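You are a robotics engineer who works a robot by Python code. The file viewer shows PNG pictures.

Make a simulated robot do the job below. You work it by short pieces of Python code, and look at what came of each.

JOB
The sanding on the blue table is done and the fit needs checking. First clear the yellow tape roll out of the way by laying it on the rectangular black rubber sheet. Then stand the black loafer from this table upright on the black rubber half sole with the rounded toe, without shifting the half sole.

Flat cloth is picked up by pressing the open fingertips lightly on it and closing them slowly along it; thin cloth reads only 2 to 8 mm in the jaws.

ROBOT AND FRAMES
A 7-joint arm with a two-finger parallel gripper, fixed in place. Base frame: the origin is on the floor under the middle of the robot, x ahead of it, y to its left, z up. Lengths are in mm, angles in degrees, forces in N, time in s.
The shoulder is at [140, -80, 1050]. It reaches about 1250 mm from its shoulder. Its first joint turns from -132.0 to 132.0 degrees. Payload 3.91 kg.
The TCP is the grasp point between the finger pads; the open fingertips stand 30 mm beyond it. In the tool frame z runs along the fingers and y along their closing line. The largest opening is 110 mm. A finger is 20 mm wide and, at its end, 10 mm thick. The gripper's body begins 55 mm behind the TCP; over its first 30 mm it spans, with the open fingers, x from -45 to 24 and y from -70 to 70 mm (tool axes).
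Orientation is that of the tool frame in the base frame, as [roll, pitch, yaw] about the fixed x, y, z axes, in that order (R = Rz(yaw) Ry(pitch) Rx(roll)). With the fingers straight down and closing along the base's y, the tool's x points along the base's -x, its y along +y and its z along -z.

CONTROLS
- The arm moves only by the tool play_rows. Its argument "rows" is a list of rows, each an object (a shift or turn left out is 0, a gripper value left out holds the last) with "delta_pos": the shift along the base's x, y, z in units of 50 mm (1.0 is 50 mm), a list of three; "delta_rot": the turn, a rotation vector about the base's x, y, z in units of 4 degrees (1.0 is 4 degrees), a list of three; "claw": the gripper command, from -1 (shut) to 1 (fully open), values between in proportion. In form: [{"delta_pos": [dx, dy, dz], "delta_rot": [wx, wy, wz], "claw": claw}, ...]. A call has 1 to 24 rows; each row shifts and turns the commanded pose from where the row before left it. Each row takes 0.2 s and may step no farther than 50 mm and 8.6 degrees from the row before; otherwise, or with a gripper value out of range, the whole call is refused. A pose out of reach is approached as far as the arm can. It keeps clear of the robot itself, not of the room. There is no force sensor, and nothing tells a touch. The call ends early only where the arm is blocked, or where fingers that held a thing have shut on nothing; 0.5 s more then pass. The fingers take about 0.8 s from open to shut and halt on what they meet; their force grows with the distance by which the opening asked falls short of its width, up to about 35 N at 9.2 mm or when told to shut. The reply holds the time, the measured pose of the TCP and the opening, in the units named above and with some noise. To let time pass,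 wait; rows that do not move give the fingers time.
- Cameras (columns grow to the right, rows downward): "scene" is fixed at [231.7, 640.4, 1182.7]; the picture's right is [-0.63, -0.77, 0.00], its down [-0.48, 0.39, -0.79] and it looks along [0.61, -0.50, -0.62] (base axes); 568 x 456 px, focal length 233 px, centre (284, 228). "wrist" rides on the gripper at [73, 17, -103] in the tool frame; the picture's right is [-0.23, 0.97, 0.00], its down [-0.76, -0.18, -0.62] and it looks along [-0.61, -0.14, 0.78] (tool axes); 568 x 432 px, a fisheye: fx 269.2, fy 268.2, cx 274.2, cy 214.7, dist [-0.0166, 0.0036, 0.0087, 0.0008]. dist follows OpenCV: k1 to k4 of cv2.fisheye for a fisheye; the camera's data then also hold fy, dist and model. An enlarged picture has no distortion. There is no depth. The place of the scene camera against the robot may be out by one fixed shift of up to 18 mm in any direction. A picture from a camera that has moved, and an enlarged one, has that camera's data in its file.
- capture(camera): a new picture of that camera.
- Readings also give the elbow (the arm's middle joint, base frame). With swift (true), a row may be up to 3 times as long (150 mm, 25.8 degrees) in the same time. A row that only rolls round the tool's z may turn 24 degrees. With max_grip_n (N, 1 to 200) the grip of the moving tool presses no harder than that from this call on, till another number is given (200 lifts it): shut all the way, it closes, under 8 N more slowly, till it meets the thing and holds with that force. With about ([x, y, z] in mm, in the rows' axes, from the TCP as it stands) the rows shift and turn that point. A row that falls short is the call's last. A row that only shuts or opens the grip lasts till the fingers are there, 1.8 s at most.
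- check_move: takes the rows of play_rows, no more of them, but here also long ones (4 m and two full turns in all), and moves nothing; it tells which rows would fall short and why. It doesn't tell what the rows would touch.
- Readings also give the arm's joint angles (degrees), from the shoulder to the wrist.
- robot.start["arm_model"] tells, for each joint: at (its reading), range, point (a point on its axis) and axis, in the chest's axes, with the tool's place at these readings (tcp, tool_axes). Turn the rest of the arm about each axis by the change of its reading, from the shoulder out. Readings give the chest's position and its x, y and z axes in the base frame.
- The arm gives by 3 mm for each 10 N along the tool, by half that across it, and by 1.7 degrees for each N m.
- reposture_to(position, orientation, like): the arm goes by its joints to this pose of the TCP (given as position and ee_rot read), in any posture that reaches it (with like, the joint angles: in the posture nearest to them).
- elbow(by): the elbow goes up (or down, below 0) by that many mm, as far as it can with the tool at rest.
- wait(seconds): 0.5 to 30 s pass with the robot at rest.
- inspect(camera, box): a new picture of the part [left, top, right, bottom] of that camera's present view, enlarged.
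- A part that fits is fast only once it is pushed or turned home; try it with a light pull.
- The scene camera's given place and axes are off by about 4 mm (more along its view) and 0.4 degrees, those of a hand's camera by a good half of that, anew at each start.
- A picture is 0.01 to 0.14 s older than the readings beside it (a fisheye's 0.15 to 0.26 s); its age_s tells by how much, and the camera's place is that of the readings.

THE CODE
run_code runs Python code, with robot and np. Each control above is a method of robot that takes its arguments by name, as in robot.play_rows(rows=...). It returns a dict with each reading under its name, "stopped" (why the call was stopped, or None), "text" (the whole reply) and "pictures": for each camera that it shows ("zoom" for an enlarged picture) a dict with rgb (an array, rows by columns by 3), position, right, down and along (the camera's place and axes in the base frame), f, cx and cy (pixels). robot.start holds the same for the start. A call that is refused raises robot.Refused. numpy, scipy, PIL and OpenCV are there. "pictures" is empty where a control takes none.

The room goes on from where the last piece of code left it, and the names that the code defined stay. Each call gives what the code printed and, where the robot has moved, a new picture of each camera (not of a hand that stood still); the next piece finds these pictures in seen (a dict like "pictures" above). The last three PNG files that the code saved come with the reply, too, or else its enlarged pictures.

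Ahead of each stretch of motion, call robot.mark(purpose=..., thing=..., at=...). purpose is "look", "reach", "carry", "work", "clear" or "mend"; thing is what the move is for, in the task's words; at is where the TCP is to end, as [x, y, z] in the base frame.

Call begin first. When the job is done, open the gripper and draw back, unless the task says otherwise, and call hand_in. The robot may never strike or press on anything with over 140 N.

Request:
begin()

```text
The code runs in /workdir/runs/start0.
t: 0.0
position: [523.3, -383.3, 732.9]
ee_rot: [179.9, 0.0, -180.0]
width: 110.0
joint angles: [39.3, 40.9, 1.1, 132.6, -6.2, 6.5, -32.4]
elbow: [443.3, -325.3, 1430.6]
chest position: [140.3, 0.6, 1048.8]
chest axes: [[1.0, 0.0, -0.0001], [0.0, 1.0, 0.0001], [0.0001, -0.0001, 1.0]]
at 0 s; pictures: scene, wrist
```

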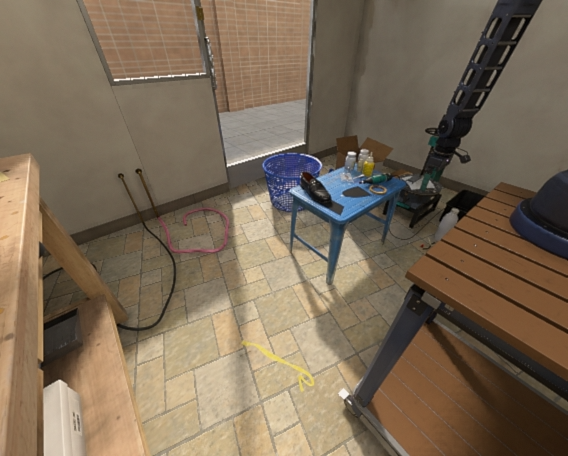

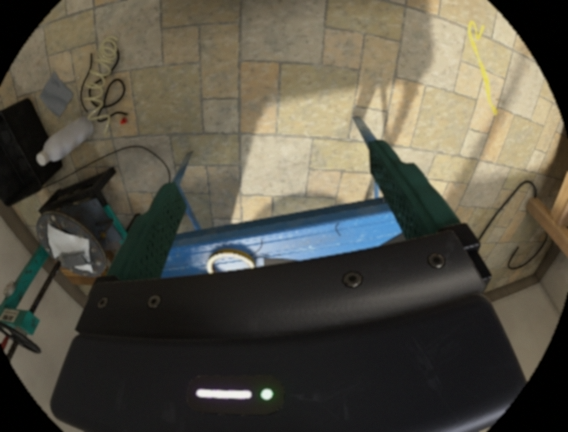

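```python
print({k:v for k,v in robot.start.items() if k!='pictures'})
for c,p in robot.start['pictures'].items():
    print(c,{k:v for k,v in p.items() if k!='rgb'})
r=robot.inspect(camera='scene',box=[280,130,430,250])
z1=r['pictures']['zoom']
print({k:v for k,v in z1.items() if k!='rgb'}, z1['rgb'].shape)
r=robot.inspect(camera='scene',box=[290,160,365,220])
z2=r['pictures']['zoom']
r=robot.inspect(camera='scene',box=[335,145,410,205])
z3=r['pictures']['zoom']
```

```text
{'stopped': None, 'text': 't: 0.0\nposition: [523.3, -383.3, 732.9]\nee_rot: [179.9, 0.0, -180.0]\nwidth: 110.0\njoint angles: [39.3, 40.9, 1.1, 132.6, -6.2, 6.5, -32.4]\nelbow: [443.3, -325.3, 1430.6]\nchest position: [140.3, 0.6, 1048.8]\nchest axes: [[1.0, 0.0, -0.0001], [0.0, 1.0, 0.0001], [0.0001, -0.0001, 1.0]]', 't': 0.0, 'position': [523.3, -383.3, 732.9], 'ee_rot': [179.9, 0.0, -180.0], 'width': 110.0, 'joint angles': [39.3, 40.9, 1.1, 132.6, -6.2, 6.5, -32.4], 'elbow': [443.3, -325.3, 1430.6], 'chest position': [140.3, 0.6, 1048.8], 'chest axes': [[1.0, 0.0, -0.0001], [0.0, 1.0, 0.0001], [0.0001, -0.0001, 1.0]], 'arm_model': {'at': [39.33, 40.94, 1.07, 132.59, -6.19, 6.52, -32.37], 'range': [[-129.0, 129.0], [-84.0, 118.0], [-147.0, 147.0], [2.0, 147.0], [-164.0, 164.0], [-115.0, 115.0], [-172.0, 172.0]], 'point': [[-0.1, -79.9, -169.8], [-0.1, -79.9, 0.2], [82.2, -147.3, 122.8], [300.6, -325.1, 379.6], [350.5, -362.5, 225.9], [383.0, -383.1, -111.3], [383.0, -383.1, -181.3]], 'axis': [[0.0001, -0.0001, -1.0], [0.6338, 0.7735, 0.0], [0.5068, -0.4152, 0.7555], [0.6227, 0.7824, 0.0122], [0.0959, -0.0608, -0.9935], [0.5354, 0.8446, 0.0], [0.0001, -0.0001, -1.0]], 'slides': [False, False, False, False, False, False, False], 'tcp': [383.1, -383.1, -316.3], 'tool_axes': [[-1.0, 0.0001, -0.0001],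 [0.0001, 1.0, -0.0001], [0.0001, -0.0001, -1.0]]}}
scene {'position': array([ 231.7,  640.4, 1182.7]), 'right': array([-0.6342, -0.7732,  0.    ]), 'down': array([-0.4776,  0.3917, -0.7864]), 'along': array([ 0.608 , -0.4987, -0.6177]), 'f': 233.4, 'cx': 284.0, 'cy': 228.0, 'age_s': 0.093}
wrist {'position': array([ 448.9, -367.1,  835.2]), 'right': array([0.2286, 0.9735, 0.    ]), 'down': array([ 0.7606, -0.1786,  0.624 ]), 'along': array([ 0.6075, -0.1427, -0.7813]), 'f': 269.2, 'cx': 274.2, 'cy': 214.7, 'fy': 268.2, 'dist': array([-0.0166,  0.0036,  0.0087,  0.0008]), 'model': 'fisheye', 'age_s': 0.199}
{'position': array([ 231.7,  640.4, 1182.7]), 'right': array([-0.6342, -0.7732,  0.    ]), 'down': array([-0.4776,  0.3917, -0.7864]), 'along': array([ 0.608 , -0.4987, -0.6177]), 'f': 883.8, 'cx': 15.1, 'cy': 371.9, 'age_s': 0.093} (456, 568, 3)
at 0 s; pictures: 002_zoom.png, 003_zoom.png, 004_zoom.png
```

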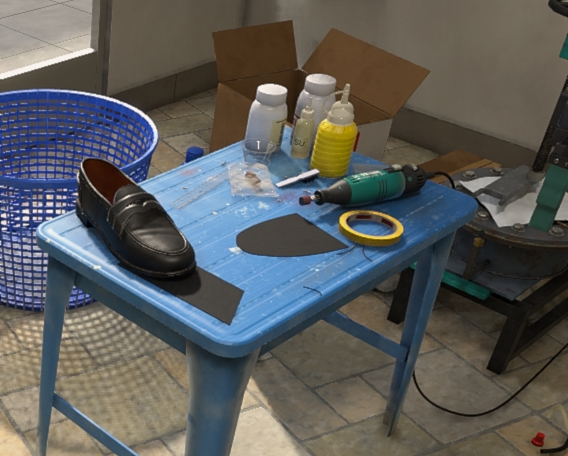

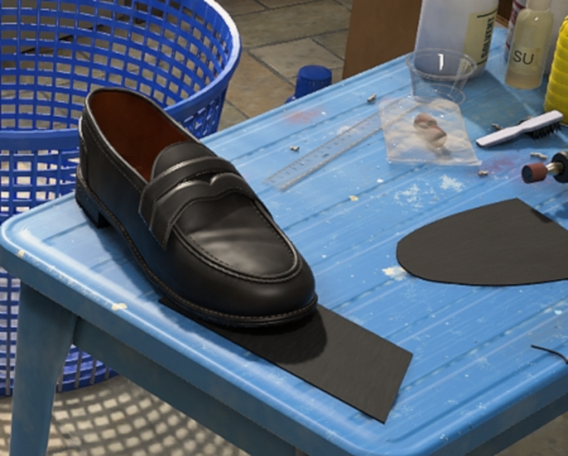

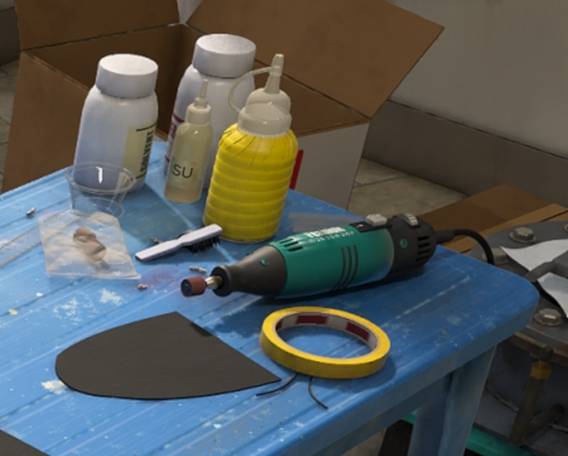

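```python
import cv2
from PIL import Image
from scipy.spatial.transform import Rotation as Rot
def ray(p,u,v):
    if p.get('model')=='fisheye':
        K=np.array([[p['f'],0,p['cx']],[0,p['fy'],p['cy']],[0,0,1]])
        x,y=cv2.fisheye.undistortPoints(np.array([[[u,v]]],float),K,np.array(p['dist'],float))[0,0]
    else:
        x=(u-p['cx'])/p['f'];y=(v-p['cy'])/p.get('fy',p['f'])
    d=x*np.array(p['right'])+y*np.array(p['down'])+np.array(p['along'])
    return np.array(p['position'],float),d/np.linalg.norm(d)
def onz(p,u,v,z):
    o,d=ray(p,u,v); return o+d*(z-o[2])/d[2]
def proj(p,P):
    P=np.atleast_2d(np.array(P,float))-p['position']
    X=np.stack([P@p['right'],P@p['down'],P@p['along']],1)
    if p.get('model')=='fisheye':
        r=np.hypot(X[:,0],X[:,1]);th=np.arctan2(r,X[:,2]);k=p['dist']
        td=th*(1+k[0]*th**2+k[1]*th**4+k[2]*th**6+k[3]*th**8)
        return np.stack([p['cx']+p['f']*td*X[:,0]/r,p['cy']+p['fy']*td*X[:,1]/r],1)
    return np.stack([p['cx']+p['f']*X[:,0]/X[:,2],p['cy']+p.get('fy',p['f'])*X[:,1]/X[:,2]],1)
def tri(*rays):
    A=np.zeros((3,3));b=np.zeros(3)
    for o,d in rays:
        M=np.eye(3)-np.outer(d,d);A+=M;b+=M@o
    P=np.linalg.solve(A,b)
    return P,[round(float(np.linalg.norm(np.cross(P-o,d))),1) for o,d in rays]
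np.set_printoptions(precision=1,suppress=True)
w1=robot.inspect(camera='wrist',box=[150,180,310,300])['pictures']['zoom']
w2=robot.inspect(camera='wrist',box=[280,160,440,280])['pictures']['zoom']
z4=robot.inspect(camera='scene',box=[270,170,420,290])['pictures']['zoom']
for p in (w1,w2,z4): print({k:v for k,v in p.items() if k!='rgb'})
```

```text
{'position': array([ 448.9, -367.1,  835.2]), 'right': array([0.2, 1. , 0. ]), 'down': array([ 0.8, -0.2,  0.6]), 'along': array([ 0.6, -0.1, -0.8]), 'f': 862.8, 'cx': 448.2, 'cy': 190.2, 'age_s': 0.199}
{'position': array([ 448.9, -367.1,  835.2]), 'right': array([0.2, 1. , 0. ]), 'down': array([ 0.8, -0.2,  0.6]), 'along': array([ 0.6, -0.1, -0.8]), 'f': 801.1, 'cx': -17.6, 'cy': 264.3, 'age_s': 0.199}
{'position': array([ 231.7,  640.4, 1182.7]), 'right': array([-0.6, -0.8,  0. ]), 'down': array([-0.5,  0.4, -0.8]), 'along': array([ 0.6, -0.5, -0.6]), 'f': 883.8, 'cx': 53.0, 'cy': 220.4, 'age_s': 0.093}
at 0 s; pictures: 005_zoom.png, 006_zoom.png, 007_zoom.png
```

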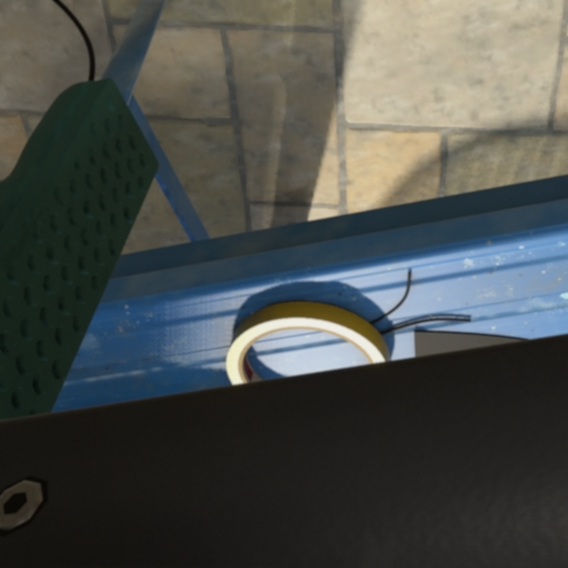

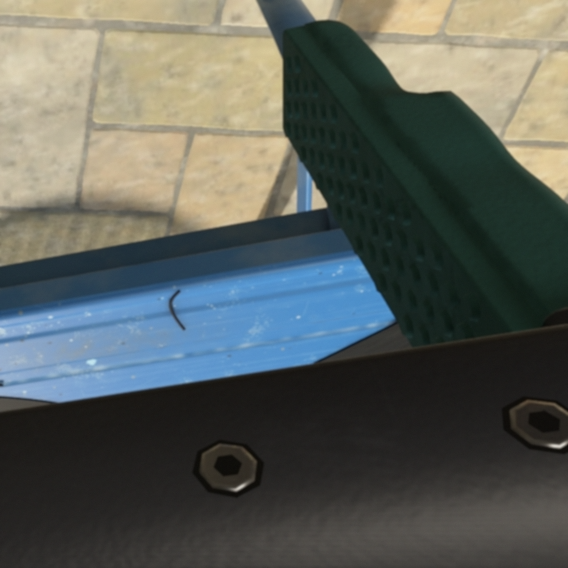

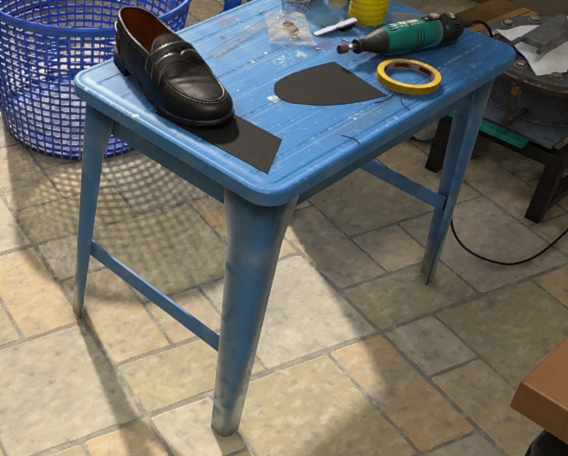

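```python
for a,b in [((281,379),(415,331)),((327,408),(410,269)),((256,395),(471,318))]:
    print(tri(ray(z3,*a),ray(w1,*b)))
print(tri(ray(z2,532,346),ray(w2,185,329)))
for f in [(78,316),(225,434),(427,283)]: print('foot',onz(z4,*f,0))
```

```text
(array([ 799.4, -468. ,  514.4]), [6.3, 6.3])
(array([ 753.5, -458.4,  514.2]), [6.7, 6.7])
(array([ 798.2, -435.8,  513. ]), [6.6, 6.6])
(array([ 776.4, -327.8,  513.3]), [5.3, 5.3])
foot [1137.8 -164.4    0. ]
foot [ 772.2 -171.5    0. ]
foot [ 768.8 -761.4    0. ]
at 0 s; pictures: none, as the robot has not moved
```

```python
def topview(p,z,xr=(700,1200),yr=(-800,-100),s=1.6,name='top.png',grid=50):
    # image: up = +x, left = +y
    xs=np.arange(xr[1],xr[0],-1/s);ys=np.arange(yr[1],yr[0],-1/s)
    X,Y=np.meshgrid(xs,ys,indexing='ij')
    uv=proj(p,np.stack([X.ravel(),Y.ravel(),np.full(X.size,z)],1)).astype(np.float32)
    im=cv2.remap(np.ascontiguousarray(p['rgb']),uv[:,0].reshape(X.shape),uv[:,1].reshape(X.shape),cv2.INTER_CUBIC)
    raw=im.copy()
    if grid:
        ov=im.copy()
        for x in range(int(np.ceil(xr[0]/grid)*grid),int(xr[1])+1,grid):
            r=int((xr[1]-x)*s);cv2.line(ov,(0,r),(im.shape[1],r),(255,255,255),1)
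        for y in range(int(np.ceil(yr[0]/grid)*grid),int(yr[1])+1,grid):
            c=int((yr[1]-y)*s);cv2.line(ov,(c,0),(c,im.shape[0]),(255,255,255),1)
        im=cv2.addWeighted(ov,.3,im,.7,0)
        for x in range(int(np.ceil(xr[0]/grid)*grid),int(xr[1])+1,grid):
            cv2.putText(im,str(x),(2,int((xr[1]-x)*s)-2),0,.4,(255,255,0),1)
        for y in range(int(np.ceil(yr[0]/grid)*grid),int(yr[1])+1,grid):
            cv2.putText(im,str(y),(int((yr[1]-y)*s)+2,12),0,.4,(255,255,0),1)
    if name: Image.fromarray(im).save(name)
    return raw
zs=robot.inspect(camera='scene',box=[295,150,395,230])['pictures']['zoom']
Image.fromarray(zs['rgb']).resize((1136,912),Image.LANCZOS).save('zs.png')
_=topview(z1,514)
print('tape',[onz(z3,*q,527) for q in [(261,328),(390,347),(325,305),(327,365)]])
print('sheet',[onz(z2,*q,515) for q in [(412,354),(385,423),(160,301),(318,304)]])
```

```text
tape [array([ 851.6, -510.2,  527. ]), array([ 772.5, -560. ,  527. ]), array([ 841.8, -580.9,  527. ]), array([ 787.1, -499.4,  527. ])]
sheet [array([ 828.3, -258.4,  515. ]), array([ 786.2, -179.2,  515. ]), array([ 989.2, -173.1,  515. ]), array([ 913.9, -258.3,  515. ])]
at 0 s; pictures: zs.png, top.png
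```

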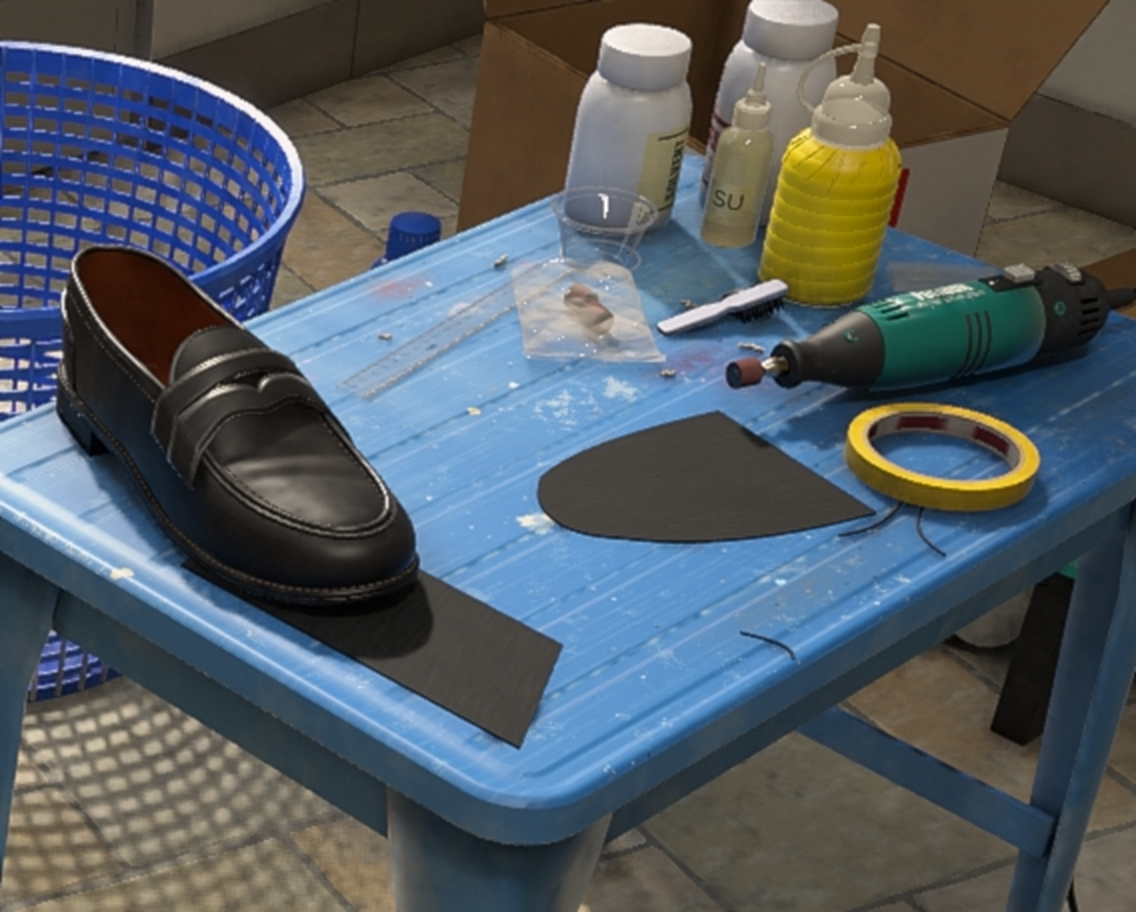

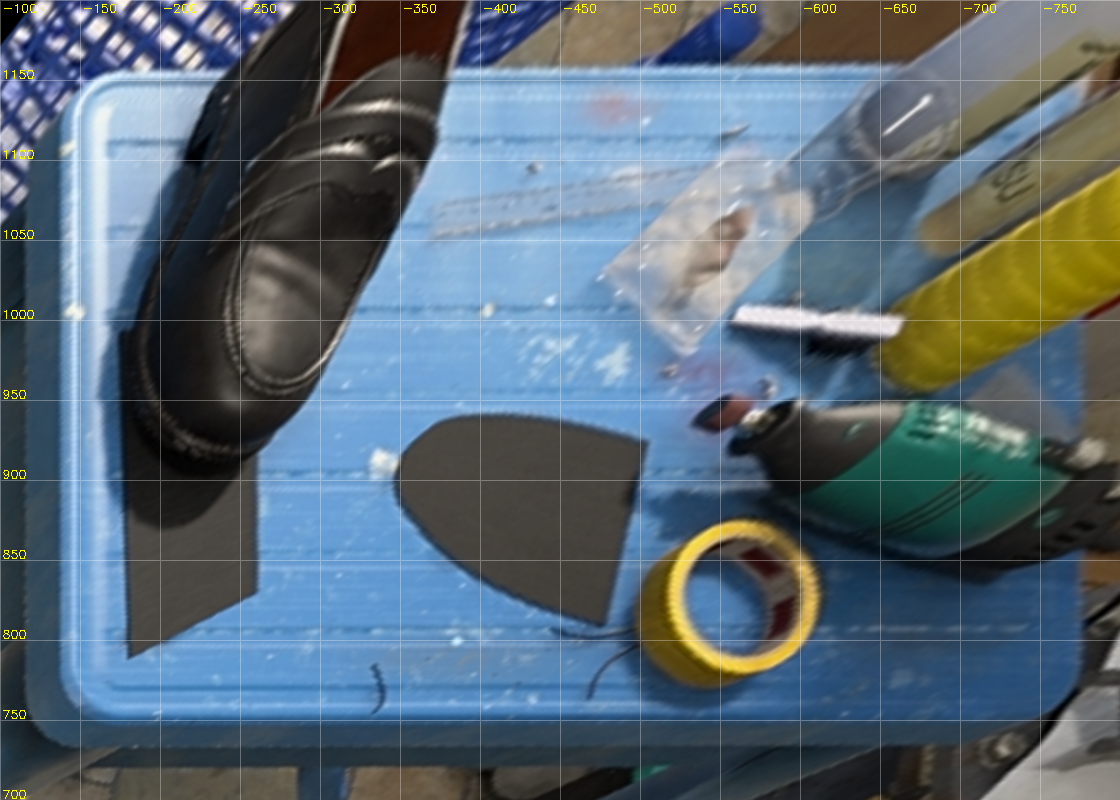

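```python
state={'p':np.array(robot.start['position']),'R':Rot.from_euler('xyz',[180,0,180],degrees=True),'claw':1.0}
def Rdown(yaw=0,):
    return Rot.from_euler('z',yaw,degrees=True)*Rot.from_euler('xyz',[180,0,180],degrees=True)
def w2c(w): return float(np.clip(w/55-1,-1,1))
def mkrows(p1,R1=None,claw=None,vmax=42,wmax=7.5,nmin=2):
    p0,R0=state['p'],state['R']
    R1=R0 if R1 is None else R1
    dp=np.array(p1,float)-p0; rv=np.degrees((R1*R0.inv()).as_rotvec())
    n=nmin
    while True:
        w=np.minimum(1,np.minimum((np.arange(n)+.7)/2.2,(np.arange(n)[::-1]+.6)/2.6));w/=w.sum()
        if w.max()*np.linalg.norm(dp)<=vmax and w.max()*np.linalg.norm(rv)<=wmax: break
        n+=1
    rows=[]
    for k in w:
        r={'delta_pos':(dp*k/50).tolist(),'delta_rot':(rv*k/4).tolist()}
        if claw is not None: r['claw']=claw
        rows.append(r)
    return rows
def show(r): print({k:r.get(k) for k in ('t','position','ee_rot','width','joint angles','stopped')})
def go(p1,R1=None,claw=None,**kw):
    rows=mkrows(p1,R1,claw,**kw)
    r=robot.play_rows(rows=rows)
    state['p']=np.array(p1,float)
    if R1 is not None: state['R']=R1
    state['last']=r
    show(r);return r
print(robot.check_move(rows=mkrows([805,-540,630]))['text'])
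robot.mark(purpose='reach',thing='yellow tape roll',at=[808,-540,548])
r=go([805,-540,630])
```

```text
every row is in reach
{'t': 2.7, 'position': [805.2, -539.5, 630.8], 'ee_rot': [179.8, -0.1, -180.0], 'width': 110.0, 'joint angles': [36.6, 65.1, 2.9, 83.3, -5.1, 31.8, -31.1], 'stopped': None}
at 3 s; pictures: scene, wrist
```

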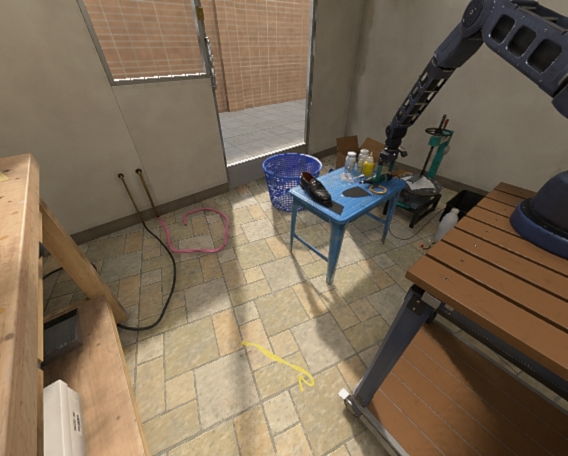

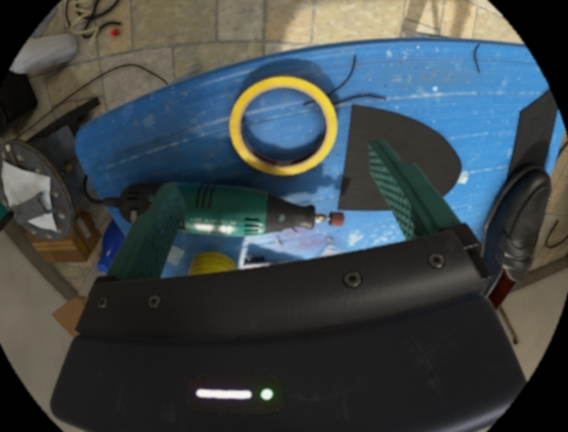

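```python
wA=robot.capture(camera='wrist')['pictures']['wrist']
a1=robot.inspect(camera='wrist',box=[215,40,400,220])['pictures']['zoom']
a2=robot.inspect(camera='wrist',box=[430,30,565,260])['pictures']['zoom']
a3=robot.inspect(camera='scene',box=[335,135,425,207])['pictures']['zoom']
for n,p in (('a1',a1),('a2',a2),('a3',a3)):
    Image.fromarray(p['rgb']).resize((p['rgb'].shape[1]*2,p['rgb'].shape[0]*2),Image.LANCZOS).save(n+'.png')
    print({k:v for k,v in p.items() if k!='rgb'})
```

```text
{'position': array([ 731.9, -523.8,  731.9]), 'right': array([0.2, 1. , 0. ]), 'down': array([ 0.8, -0.2,  0.6]), 'along': array([ 0.6, -0.1, -0.8]), 'f': 650.4, 'cx': 172.0, 'cy': 552.9, 'age_s': 0.209}
{'position': array([ 731.9, -523.8,  731.9]), 'right': array([0.2, 1. , 0. ]), 'down': array([ 0.8, -0.2,  0.6]), 'along': array([ 0.6, -0.1, -0.8]), 'f': 232.6, 'cx': 68.9, 'cy': 498.7, 'age_s': 0.209}
{'position': array([ 231.7,  640.4, 1182.7]), 'right': array([-0.6, -0.8,  0. ]), 'down': array([-0.5,  0.4, -0.8]), 'along': array([ 0.6, -0.5, -0.6]), 'f': 1473.0, 'cx': -321.9, 'cy': 587.7, 'age_s': 0.07}
at 3 s; pictures: a1.png, a2.png, a3.png
```

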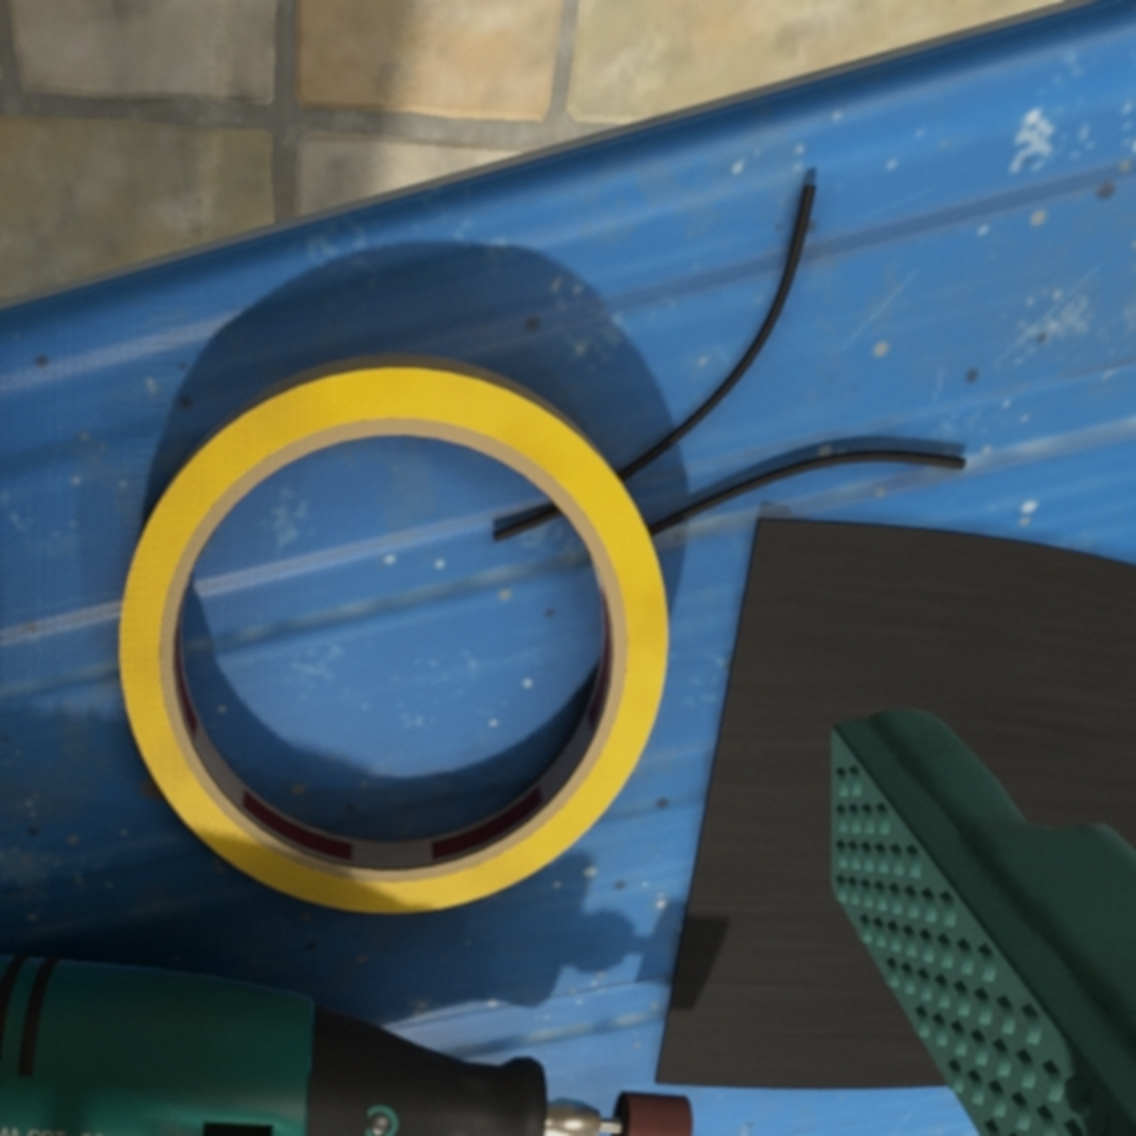

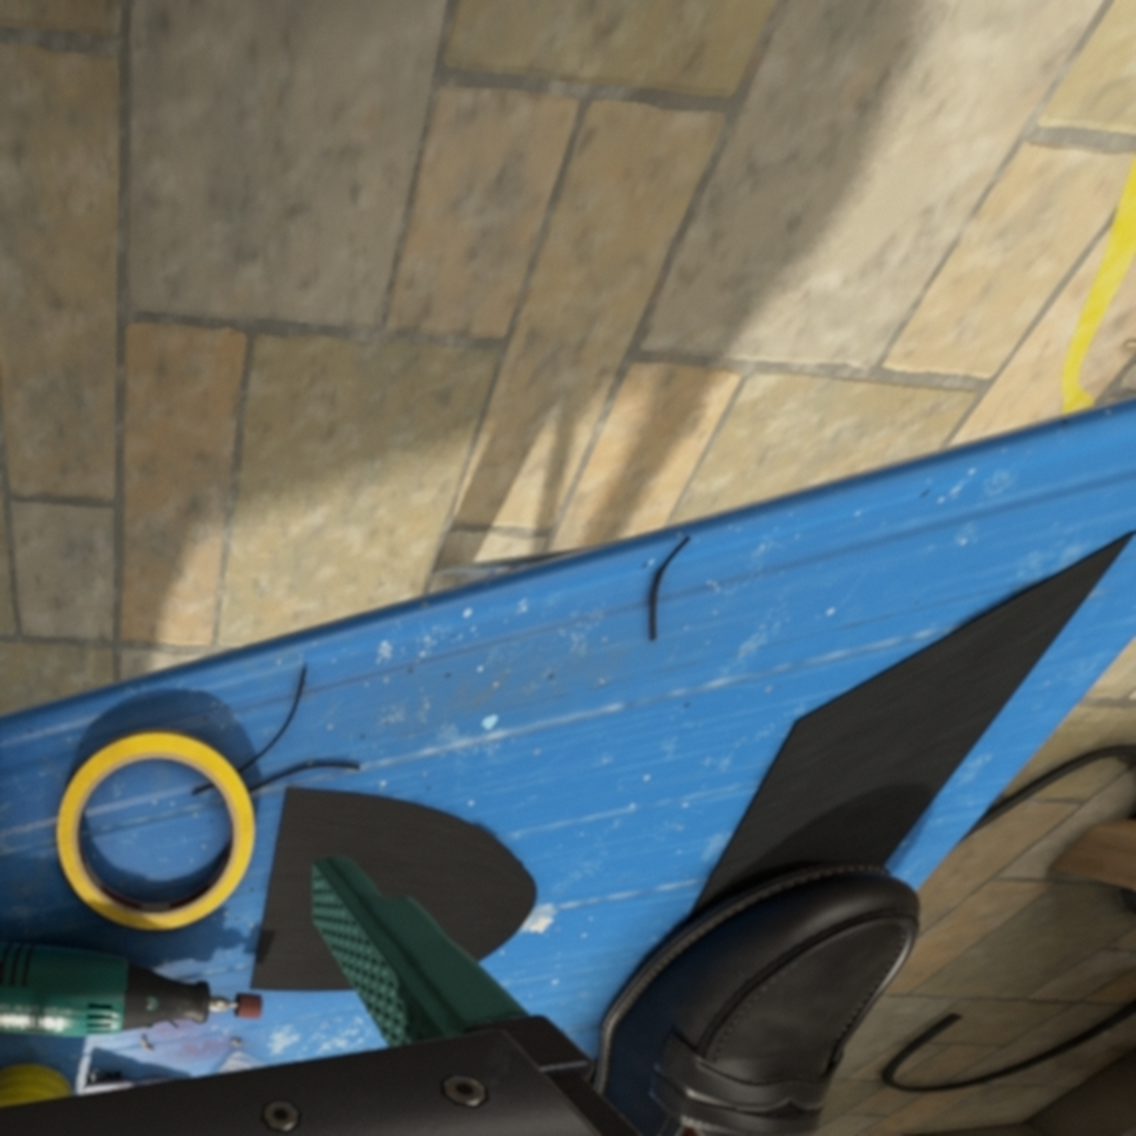

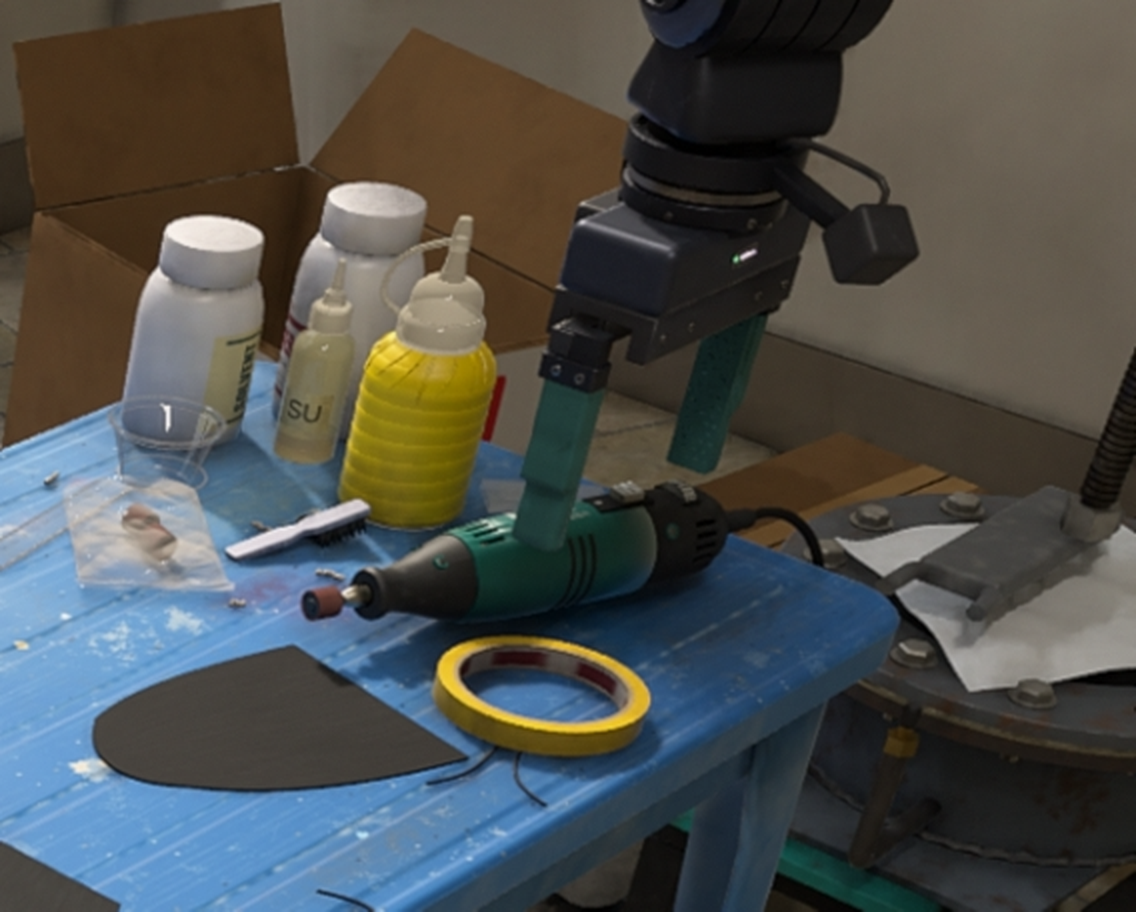

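```python
def h(u,v): return ((u+.5)/2-.5,(v+.5)/2-.5)
for a,b in [((759,519),(415,331)),((809,185),(410,269)),((965,464),(471,318))]:
    print(tri(ray(a1,*h(*a)),ray(w1,*b)))
print(tri(ray(a2,*h(652,640)),ray(w2,185,329)))
print(tri(ray(a2,*h(688,538)),ray(w2,179,290)))
# fingertips
L=state['last'];P=np.array(L['position']);Rm=Rot.from_euler('xyz',L['ee_rot'],degrees=True)
tips=[P+Rm.apply(q) for q in [(10,65,30),(-10,65,30),(10,55,30),(-10,55,30),(10,-55,30),(-10,-55,30)]]
print(proj(a3,tips)*2+.5); print(proj(a1,tips)*2+.5)
from scipy.optimize import least_squares
obs=[ [(z3,(281,379)),(w1,(415,331)),(a1,h(759,519))],
      [(z3,(327,408)),(w1,(410,269)),(a1,h(809,185))],
      [(z3,(256,395)),(w1,(471,318)),(a1,h(965,464))],
      [(z2,(532,346)),(w2,(185,329)),(a2,h(652,640))],
      [(a3,h(295,645)),(a1,h(657,1082))],
      [(z2,(412,354)),(a2,h(796,721))],
      [(z2,(385,423)),(a2,h(1135,532))]]
def isscene(p): return abs(p['position'][0]-231.7)<25 and abs(p['position'][1]-640)<25
def sh(p,s):
    q=dict(p)
    if isscene(p): q['position']=np.array([231.7,640.4,1182.7])+s
    return q
def res(x):
    s=x[:3];out=list(s/12)
    for i,o in enumerate(obs):
        Pt=np.array([x[4+2*i],x[5+2*i],x[3]])
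        for p,uv in o:
            oo,d=ray(sh(p,s),*uv);out+=list(np.cross(Pt-oo,d))
    return out
x0=np.r_[0,0,0,514,np.ravel([onz(o[-1][0],*o[-1][1],514)[:2] for o in obs])]
f=least_squares(res,x0);print(f.x,np.abs(f.fun[3:]).max())
```

```text
(array([ 803.8, -469.7,  501.7]), [0.1, 0.1])
(array([ 759.3, -460.6,  498.5]), [0.6, 0.6])
(array([ 803.1, -436.6,  499.8]), [0.6, 0.6])
(array([ 781.4, -326.5,  500.4]), [0.3, 0.3])
(array([ 751.5, -327.3,  500.5]), [0.1, 0.1])
[[538.6 594.2]
 [497.8 577.7]
 [552.  587.4]
 [511.2 571.1]
 [692.1 516.4]
 [651.8 501.4]]
[[ 950.5  700. ]
 [ 940.6  869.6]
 [ 850.4  721.3]
 [ 848.9  887.4]
 [-124.7  928.5]
 [ -53.6 1063.3]]
[  -2.6    7.   -13.7  500.2  804.8 -469.7  759.1 -460.5  803.2 -436.4
  781.1 -326.5  919.6 -496.2  826.8 -253.4  785.2 -173.8] 1.256885473450751
at 3 s; pictures: none, as the robot has not moved
```

```python
def big(p,n,k=2):
    Image.fromarray(p['rgb']).resize((p['rgb'].shape[1]*k,p['rgb'].shape[0]*k),Image.LANCZOS).save(n+'.png')
a4=robot.inspect(camera='scene',box=[362,158,412,198])['pictures']['zoom'];big(a4,'a4')
a5=robot.inspect(camera='wrist',box=[100,150,260,290])['pictures']['zoom'];big(a5,'a5')
print(proj(a4,tips)*2+.5); print(proj(a5,tips)*2+.5)
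_=topview(wA,500,xr=(720,1050),yr=(-780,-120),s=1.8)
```

```text
[[355.7 545.5]
 [282.4 515.7]
 [379.8 533.3]
 [306.4 503.8]
 [632.  405.4]
 [559.5 378.3]]
[[1936.9   46.6]
 [1925.2  247.8]
 [1818.2   71.8]
 [1816.4  269.1]
 [ 660.4  317.9]
 [ 744.8  477.8]]
at 3 s; pictures: a4.png, a5.png, top.png
```

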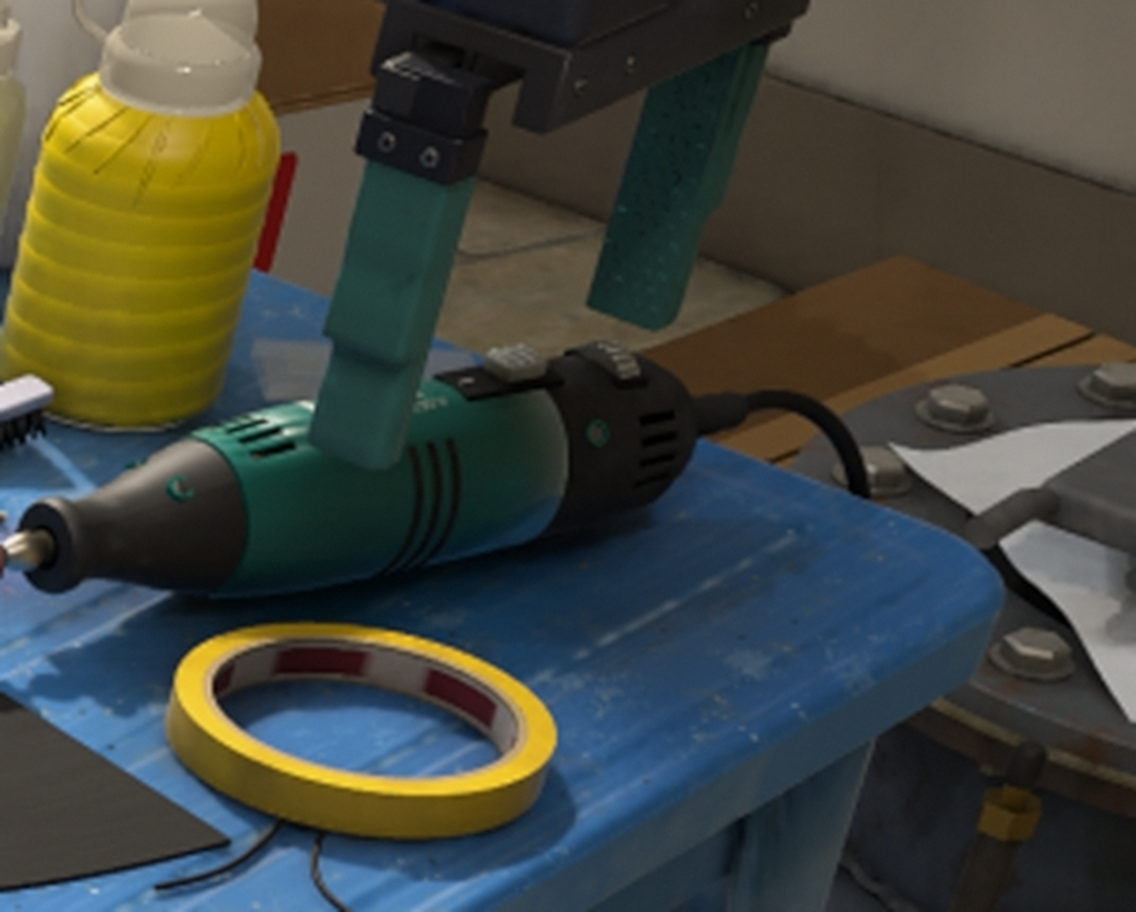

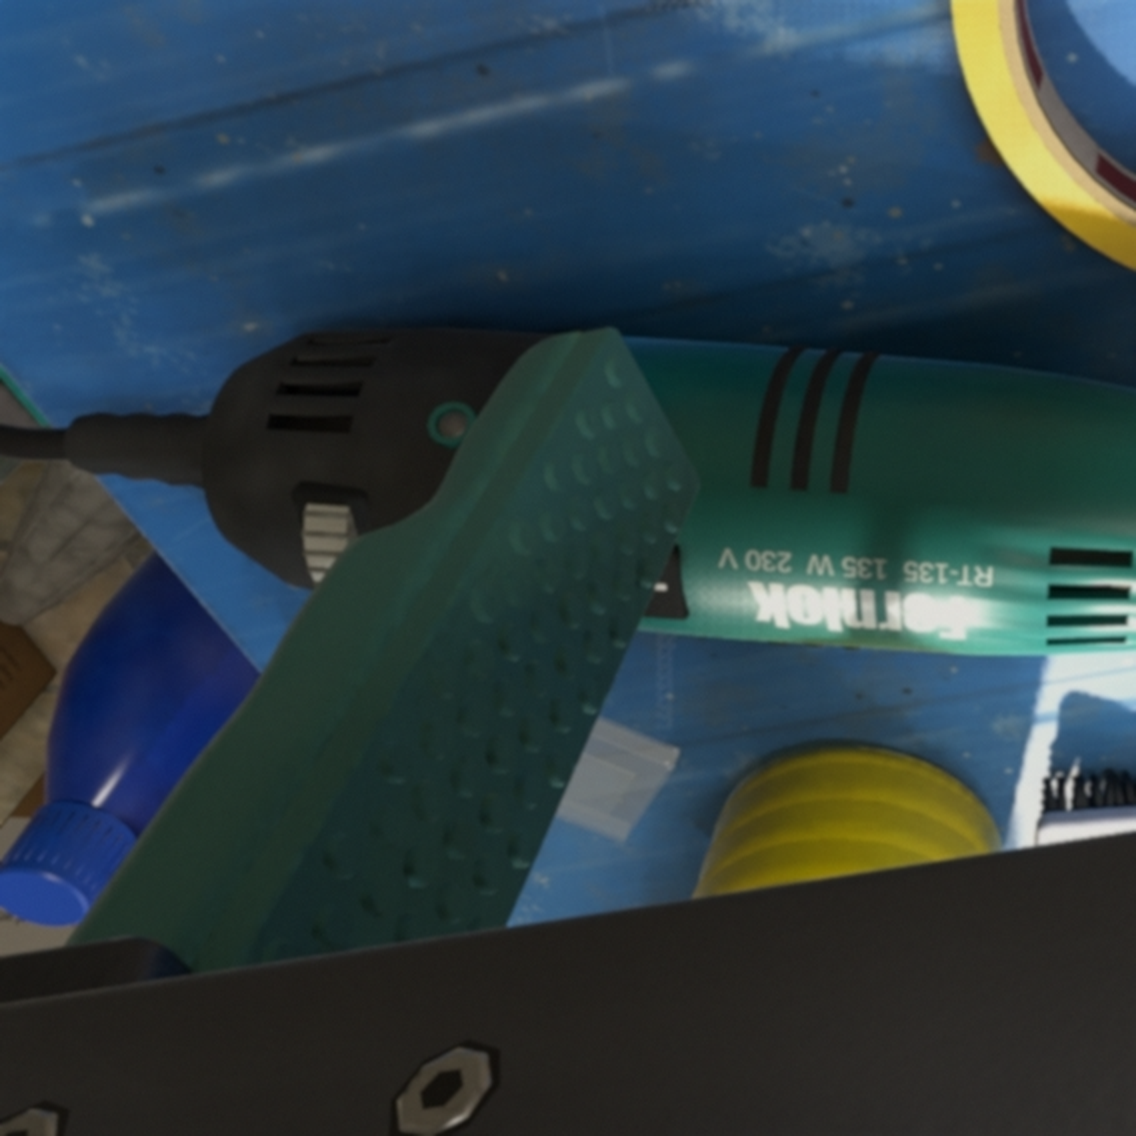

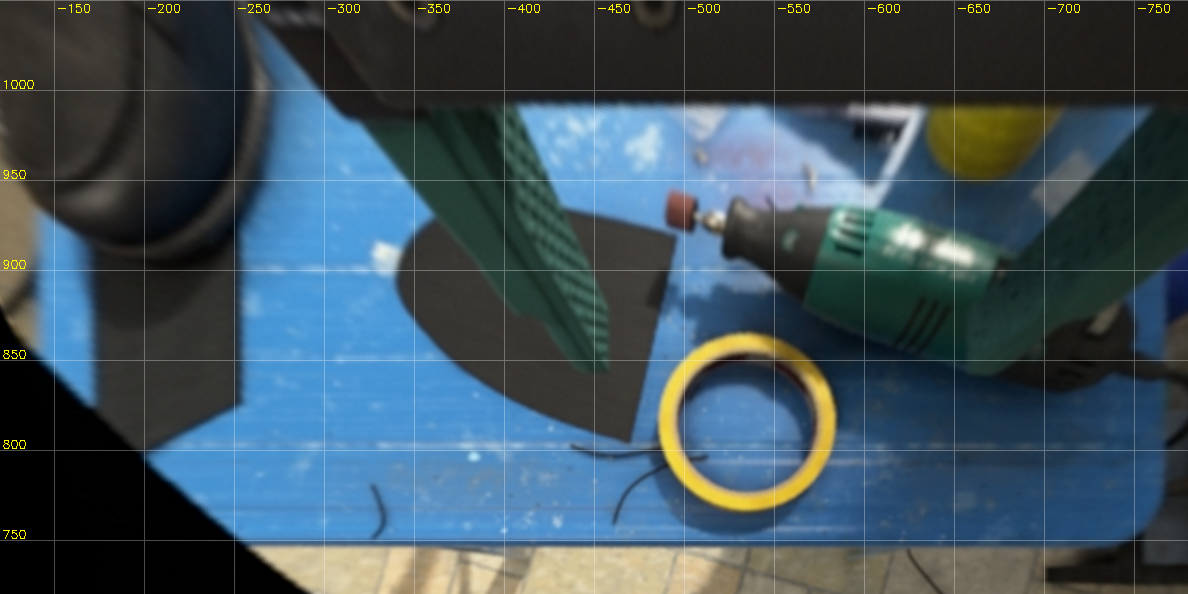

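```python
def corr(p,x):
    q=dict(p);A=np.stack([p['right'],p['down'],p['along']],1)
    if isscene(p):
        q['position']=np.array(p['position'])+x[0:3];A=A@Rot.from_rotvec(np.radians(x[3:6])).as_matrix()
    else:
        q['position']=np.array(p['position'])+A@x[6:9];A=A@Rot.from_rotvec(np.radians(x[9:12])).as_matrix()
    q['right'],q['down'],q['along']=A.T
    return q
# tool pose from the wrist camera's data (less noise than ee_rot)
w0=robot.start['pictures']['wrist']
A0=np.stack([w0['right'],w0['down'],w0['along']],1);R0=Rdown().as_matrix()
Act=R0.T@A0; pct=R0.T@(w0['position']-np.array([523.1,-383.1,733.0]));print(pct)
def toolpose(p):
    A=np.stack([p['right'],p['down'],p['along']],1);R=A@Act.T
    return p['position']-R@np.array([73,17,-103.]),Rot.from_matrix(R)
print(toolpose(w0)[0],toolpose(a1)[0],toolpose(a1)[1].as_euler('xyz',degrees=True))
Pt,Rt=toolpose(a1);Pt=(Pt+P)/2
known=[(a1,h(832,728),(10,55,30)),(a1,h(832,890),(-10,55,30)),(a5,h(614,326),(10,-55,30)),(a5,h(701,482),(-10,-55,30)),
       (a4,h(657,332),(10,-55,30)),(a4,h(586,304),(-10,-55,30)),(a4,h(381,473),(10,65,30)),(a4,h(307,443),(-10,65,30))]
known=[(p,uv,Pt+Rt.apply(q)) for p,uv,q in known]
def res(x):
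    out=list(x[0:3]/12)+list(x[3:6]/.4)+list(x[6:9]/2.5)+list(x[9:12]/.25)
    for i,o in enumerate(obs):
        Q=np.array([x[13+2*i],x[14+2*i],x[12]])
        for p,uv in o:
            oo,d=ray(corr(p,x),*uv);out+=list(np.cross(Q-oo,d)/.7)
    for p,uv,Q in known:
        oo,d=ray(corr(p,x),*uv);out+=list(np.cross(Q-oo,d)/.7)
    return out
f=least_squares(res,np.r_[np.zeros(12),x0[3:]]);X=f.x;print(X[:12].round(2).tolist(),X[12:],np.abs(f.fun[12:]).max())
C=lambda p:corr(p,X)
def circ(pts):
    pts=np.array(pts)[:,:2];A=np.c_[2*pts,np.ones(len(pts))];s=np.linalg.lstsq(A,(pts**2).sum(1),rcond=None)[0]
    return s[:2],round(float(np.sqrt(s[2]+s[0]**2+s[1]**2)),1)
for z in (505,508,511,514):
    print(z,circ([onz(C(a1),*h(*q),z) for q in [(119,645),(392,366),(668,640),(390,913)]]),circ([onz(C(a1),*h(*q),z) for q in [(175,650),(392,435),(610,645),(392,870)]]),
      circ([onz(C(a4),*h(*q),z) for q in [(174,682),(310,623),(556,735),(420,797)]]))
```

```text
[  74.2   16.  -102.2]
[ 521.9 -384.1  732.2] [ 804.5 -540.5  628.6] [ 179.9   -0.2 -179.9]
[-6.19, 8.53, -2.33, -0.4, -0.25, 0.22, 2.49, -1.74, 2.55, 0.03, -0.03, -0.17] [ 497.2  804.8 -467.6  759.1 -458.5  803.2 -434.3  781.  -324.6  919.6
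 -493.9  827.  -252.   785.5 -172.7] 1.3906564127571286
505 (array([ 813.9, -531.9]), 47.3) (array([ 813.9, -532.1]), 37.7) (array([ 815.4, -539. ]), 46.1)
508 (array([ 812.8, -531.8]), 46.6) (array([ 812.8, -531.9]), 37.2) (array([ 812.8, -533.7]), 45.9)
511 (array([ 811.7, -531.6]), 46.0) (array([ 811.7, -531.8]), 36.7) (array([ 810.1, -528.5]), 45.7)
514 (array([ 810.6, -531.5]), 45.4) (array([ 810.6, -531.6]), 36.2) (array([ 807.5, -523.2]), 45.5)
at 3 s; pictures: none, as the robot has not moved
```

```python
robot.mark(purpose='reach',thing='yellow tape roll',at=[812,-573,532])
r=go([812.4,-573.4,532],claw=w2c(42),vmax=22)
b1=robot.inspect(camera='wrist',box=[200,90,440,270])['pictures']['zoom'];big(b1,'b1')
b2=robot.inspect(camera='scene',box=[358,168,408,208])['pictures']['zoom'];big(b2,'b2')
```

```text
{'t': 4.5, 'position': [812.0, -574.0, 531.9], 'ee_rot': [179.8, -0.2, -180.0], 'width': 41.9, 'joint angles': [38.1, 75.8, 3.0, 72.6, -5.5, 31.9, -32.7], 'stopped': None}
at 5 s; pictures: scene, wrist, b1.png, b2.png
```

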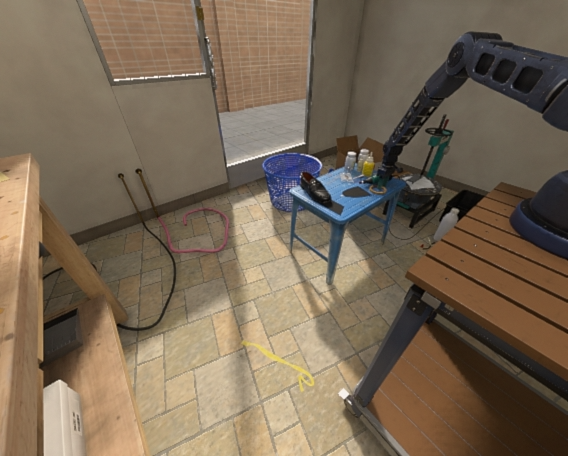

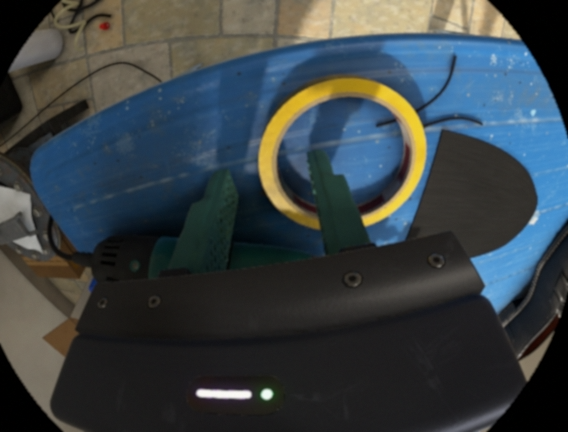

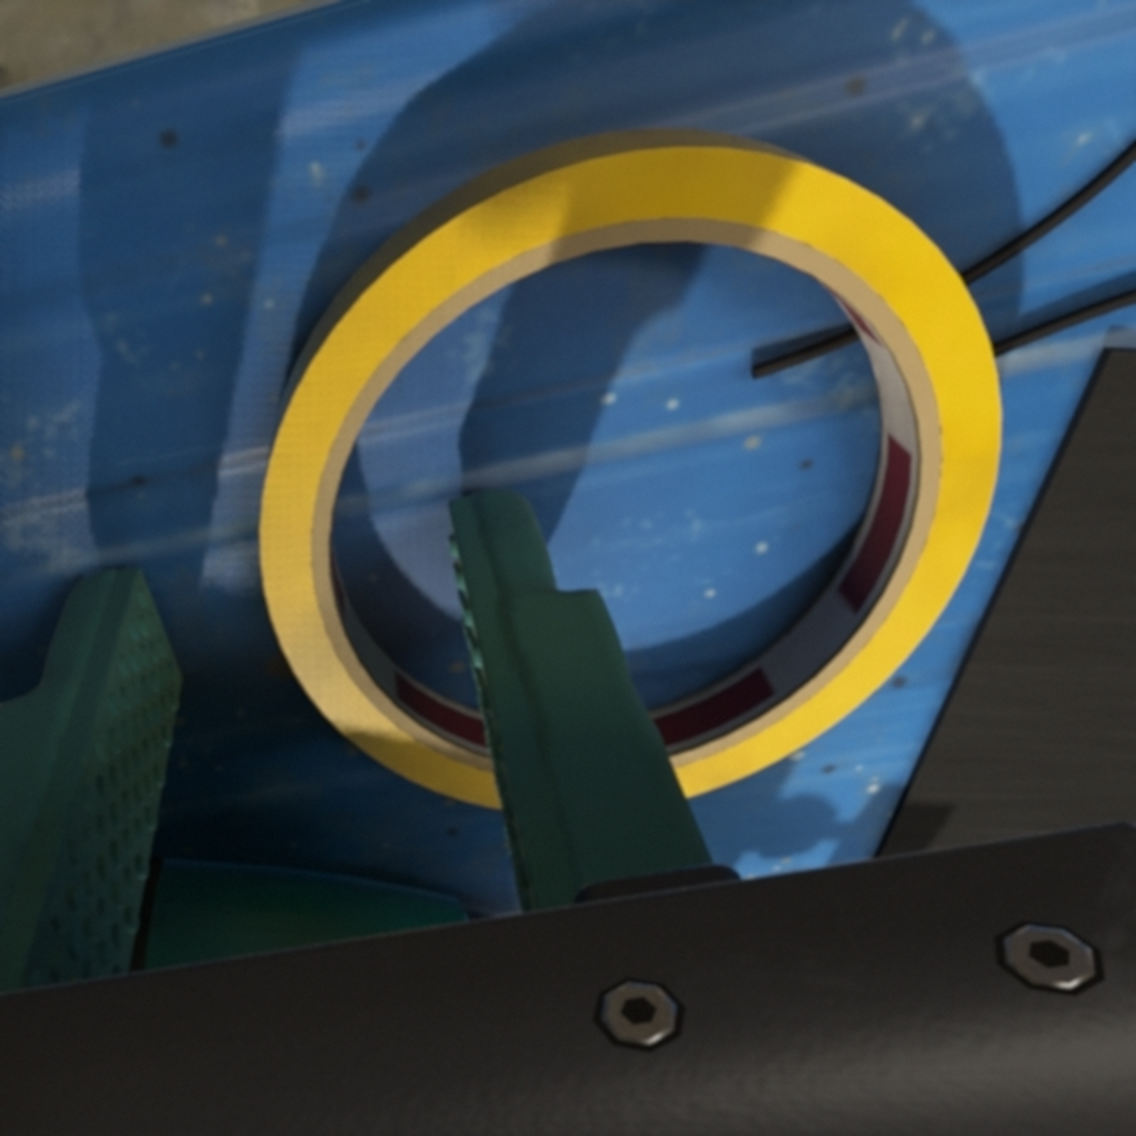

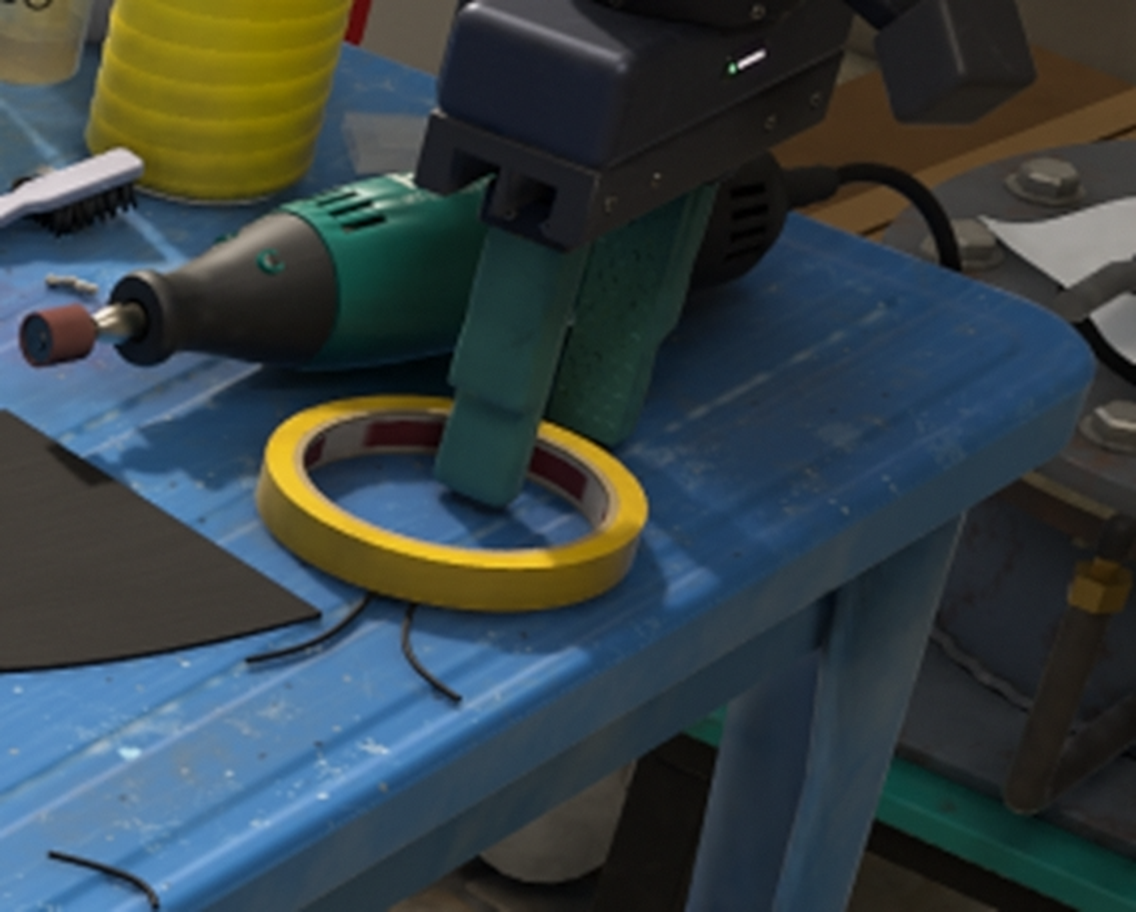

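```python
wB=seen['wrist']
for a,b in [((390,560),(609,398)),((440,564),(672,404)),((528,683),(761,548)),((493,722),(710,593)),((759,519),(1104,349)),((532,324),(854,86)),((41,360),(168,138))]:
    print(tri(ray(C(a1),*h(*a)),ray(C(b1),*h(*b))))
for z in (508,511):
    print(z,circ([onz(C(b1),*h(*q),z) for q in [(259,545),(690,146),(1001,420),(500,809),(800,750)]]))
s1=robot.inspect(camera='scene',box=[296,166,350,216])['pictures']['zoom'];big(s1,'s1')
_=topview(C(a2),499,xr=(740,1100),yr=(-400,-100),s=2.5,name='t1.png',grid=25)
_=topview(C(s1),499,xr=(740,1100),yr=(-400,-100),s=2.5,name='t2.png',grid=25)
```

```text
(array([ 799.3, -528.7,  487.9]), [0.7, 0.7])
(array([ 801.9, -520.2,  488.1]), [0.6, 0.6])
(array([ 826.1, -508.2,  490. ]), [0.4, 0.4])
(array([ 832. , -515.7,  490.4]), [0.4, 0.4])
(array([ 805.9, -465.7,  491.4]), [0.6, 0.6])
(array([ 768.4, -499.6,  490.5]), [0.8, 0.8])
(array([ 756.1, -578.4,  485.4]), [0.7, 0.7])
508 (array([ 811.2, -532.3]), 46.5)
511 (array([ 809.4, -532.9]), 45.4)
at 5 s; pictures: s1.png, t1.png, t2.png
```

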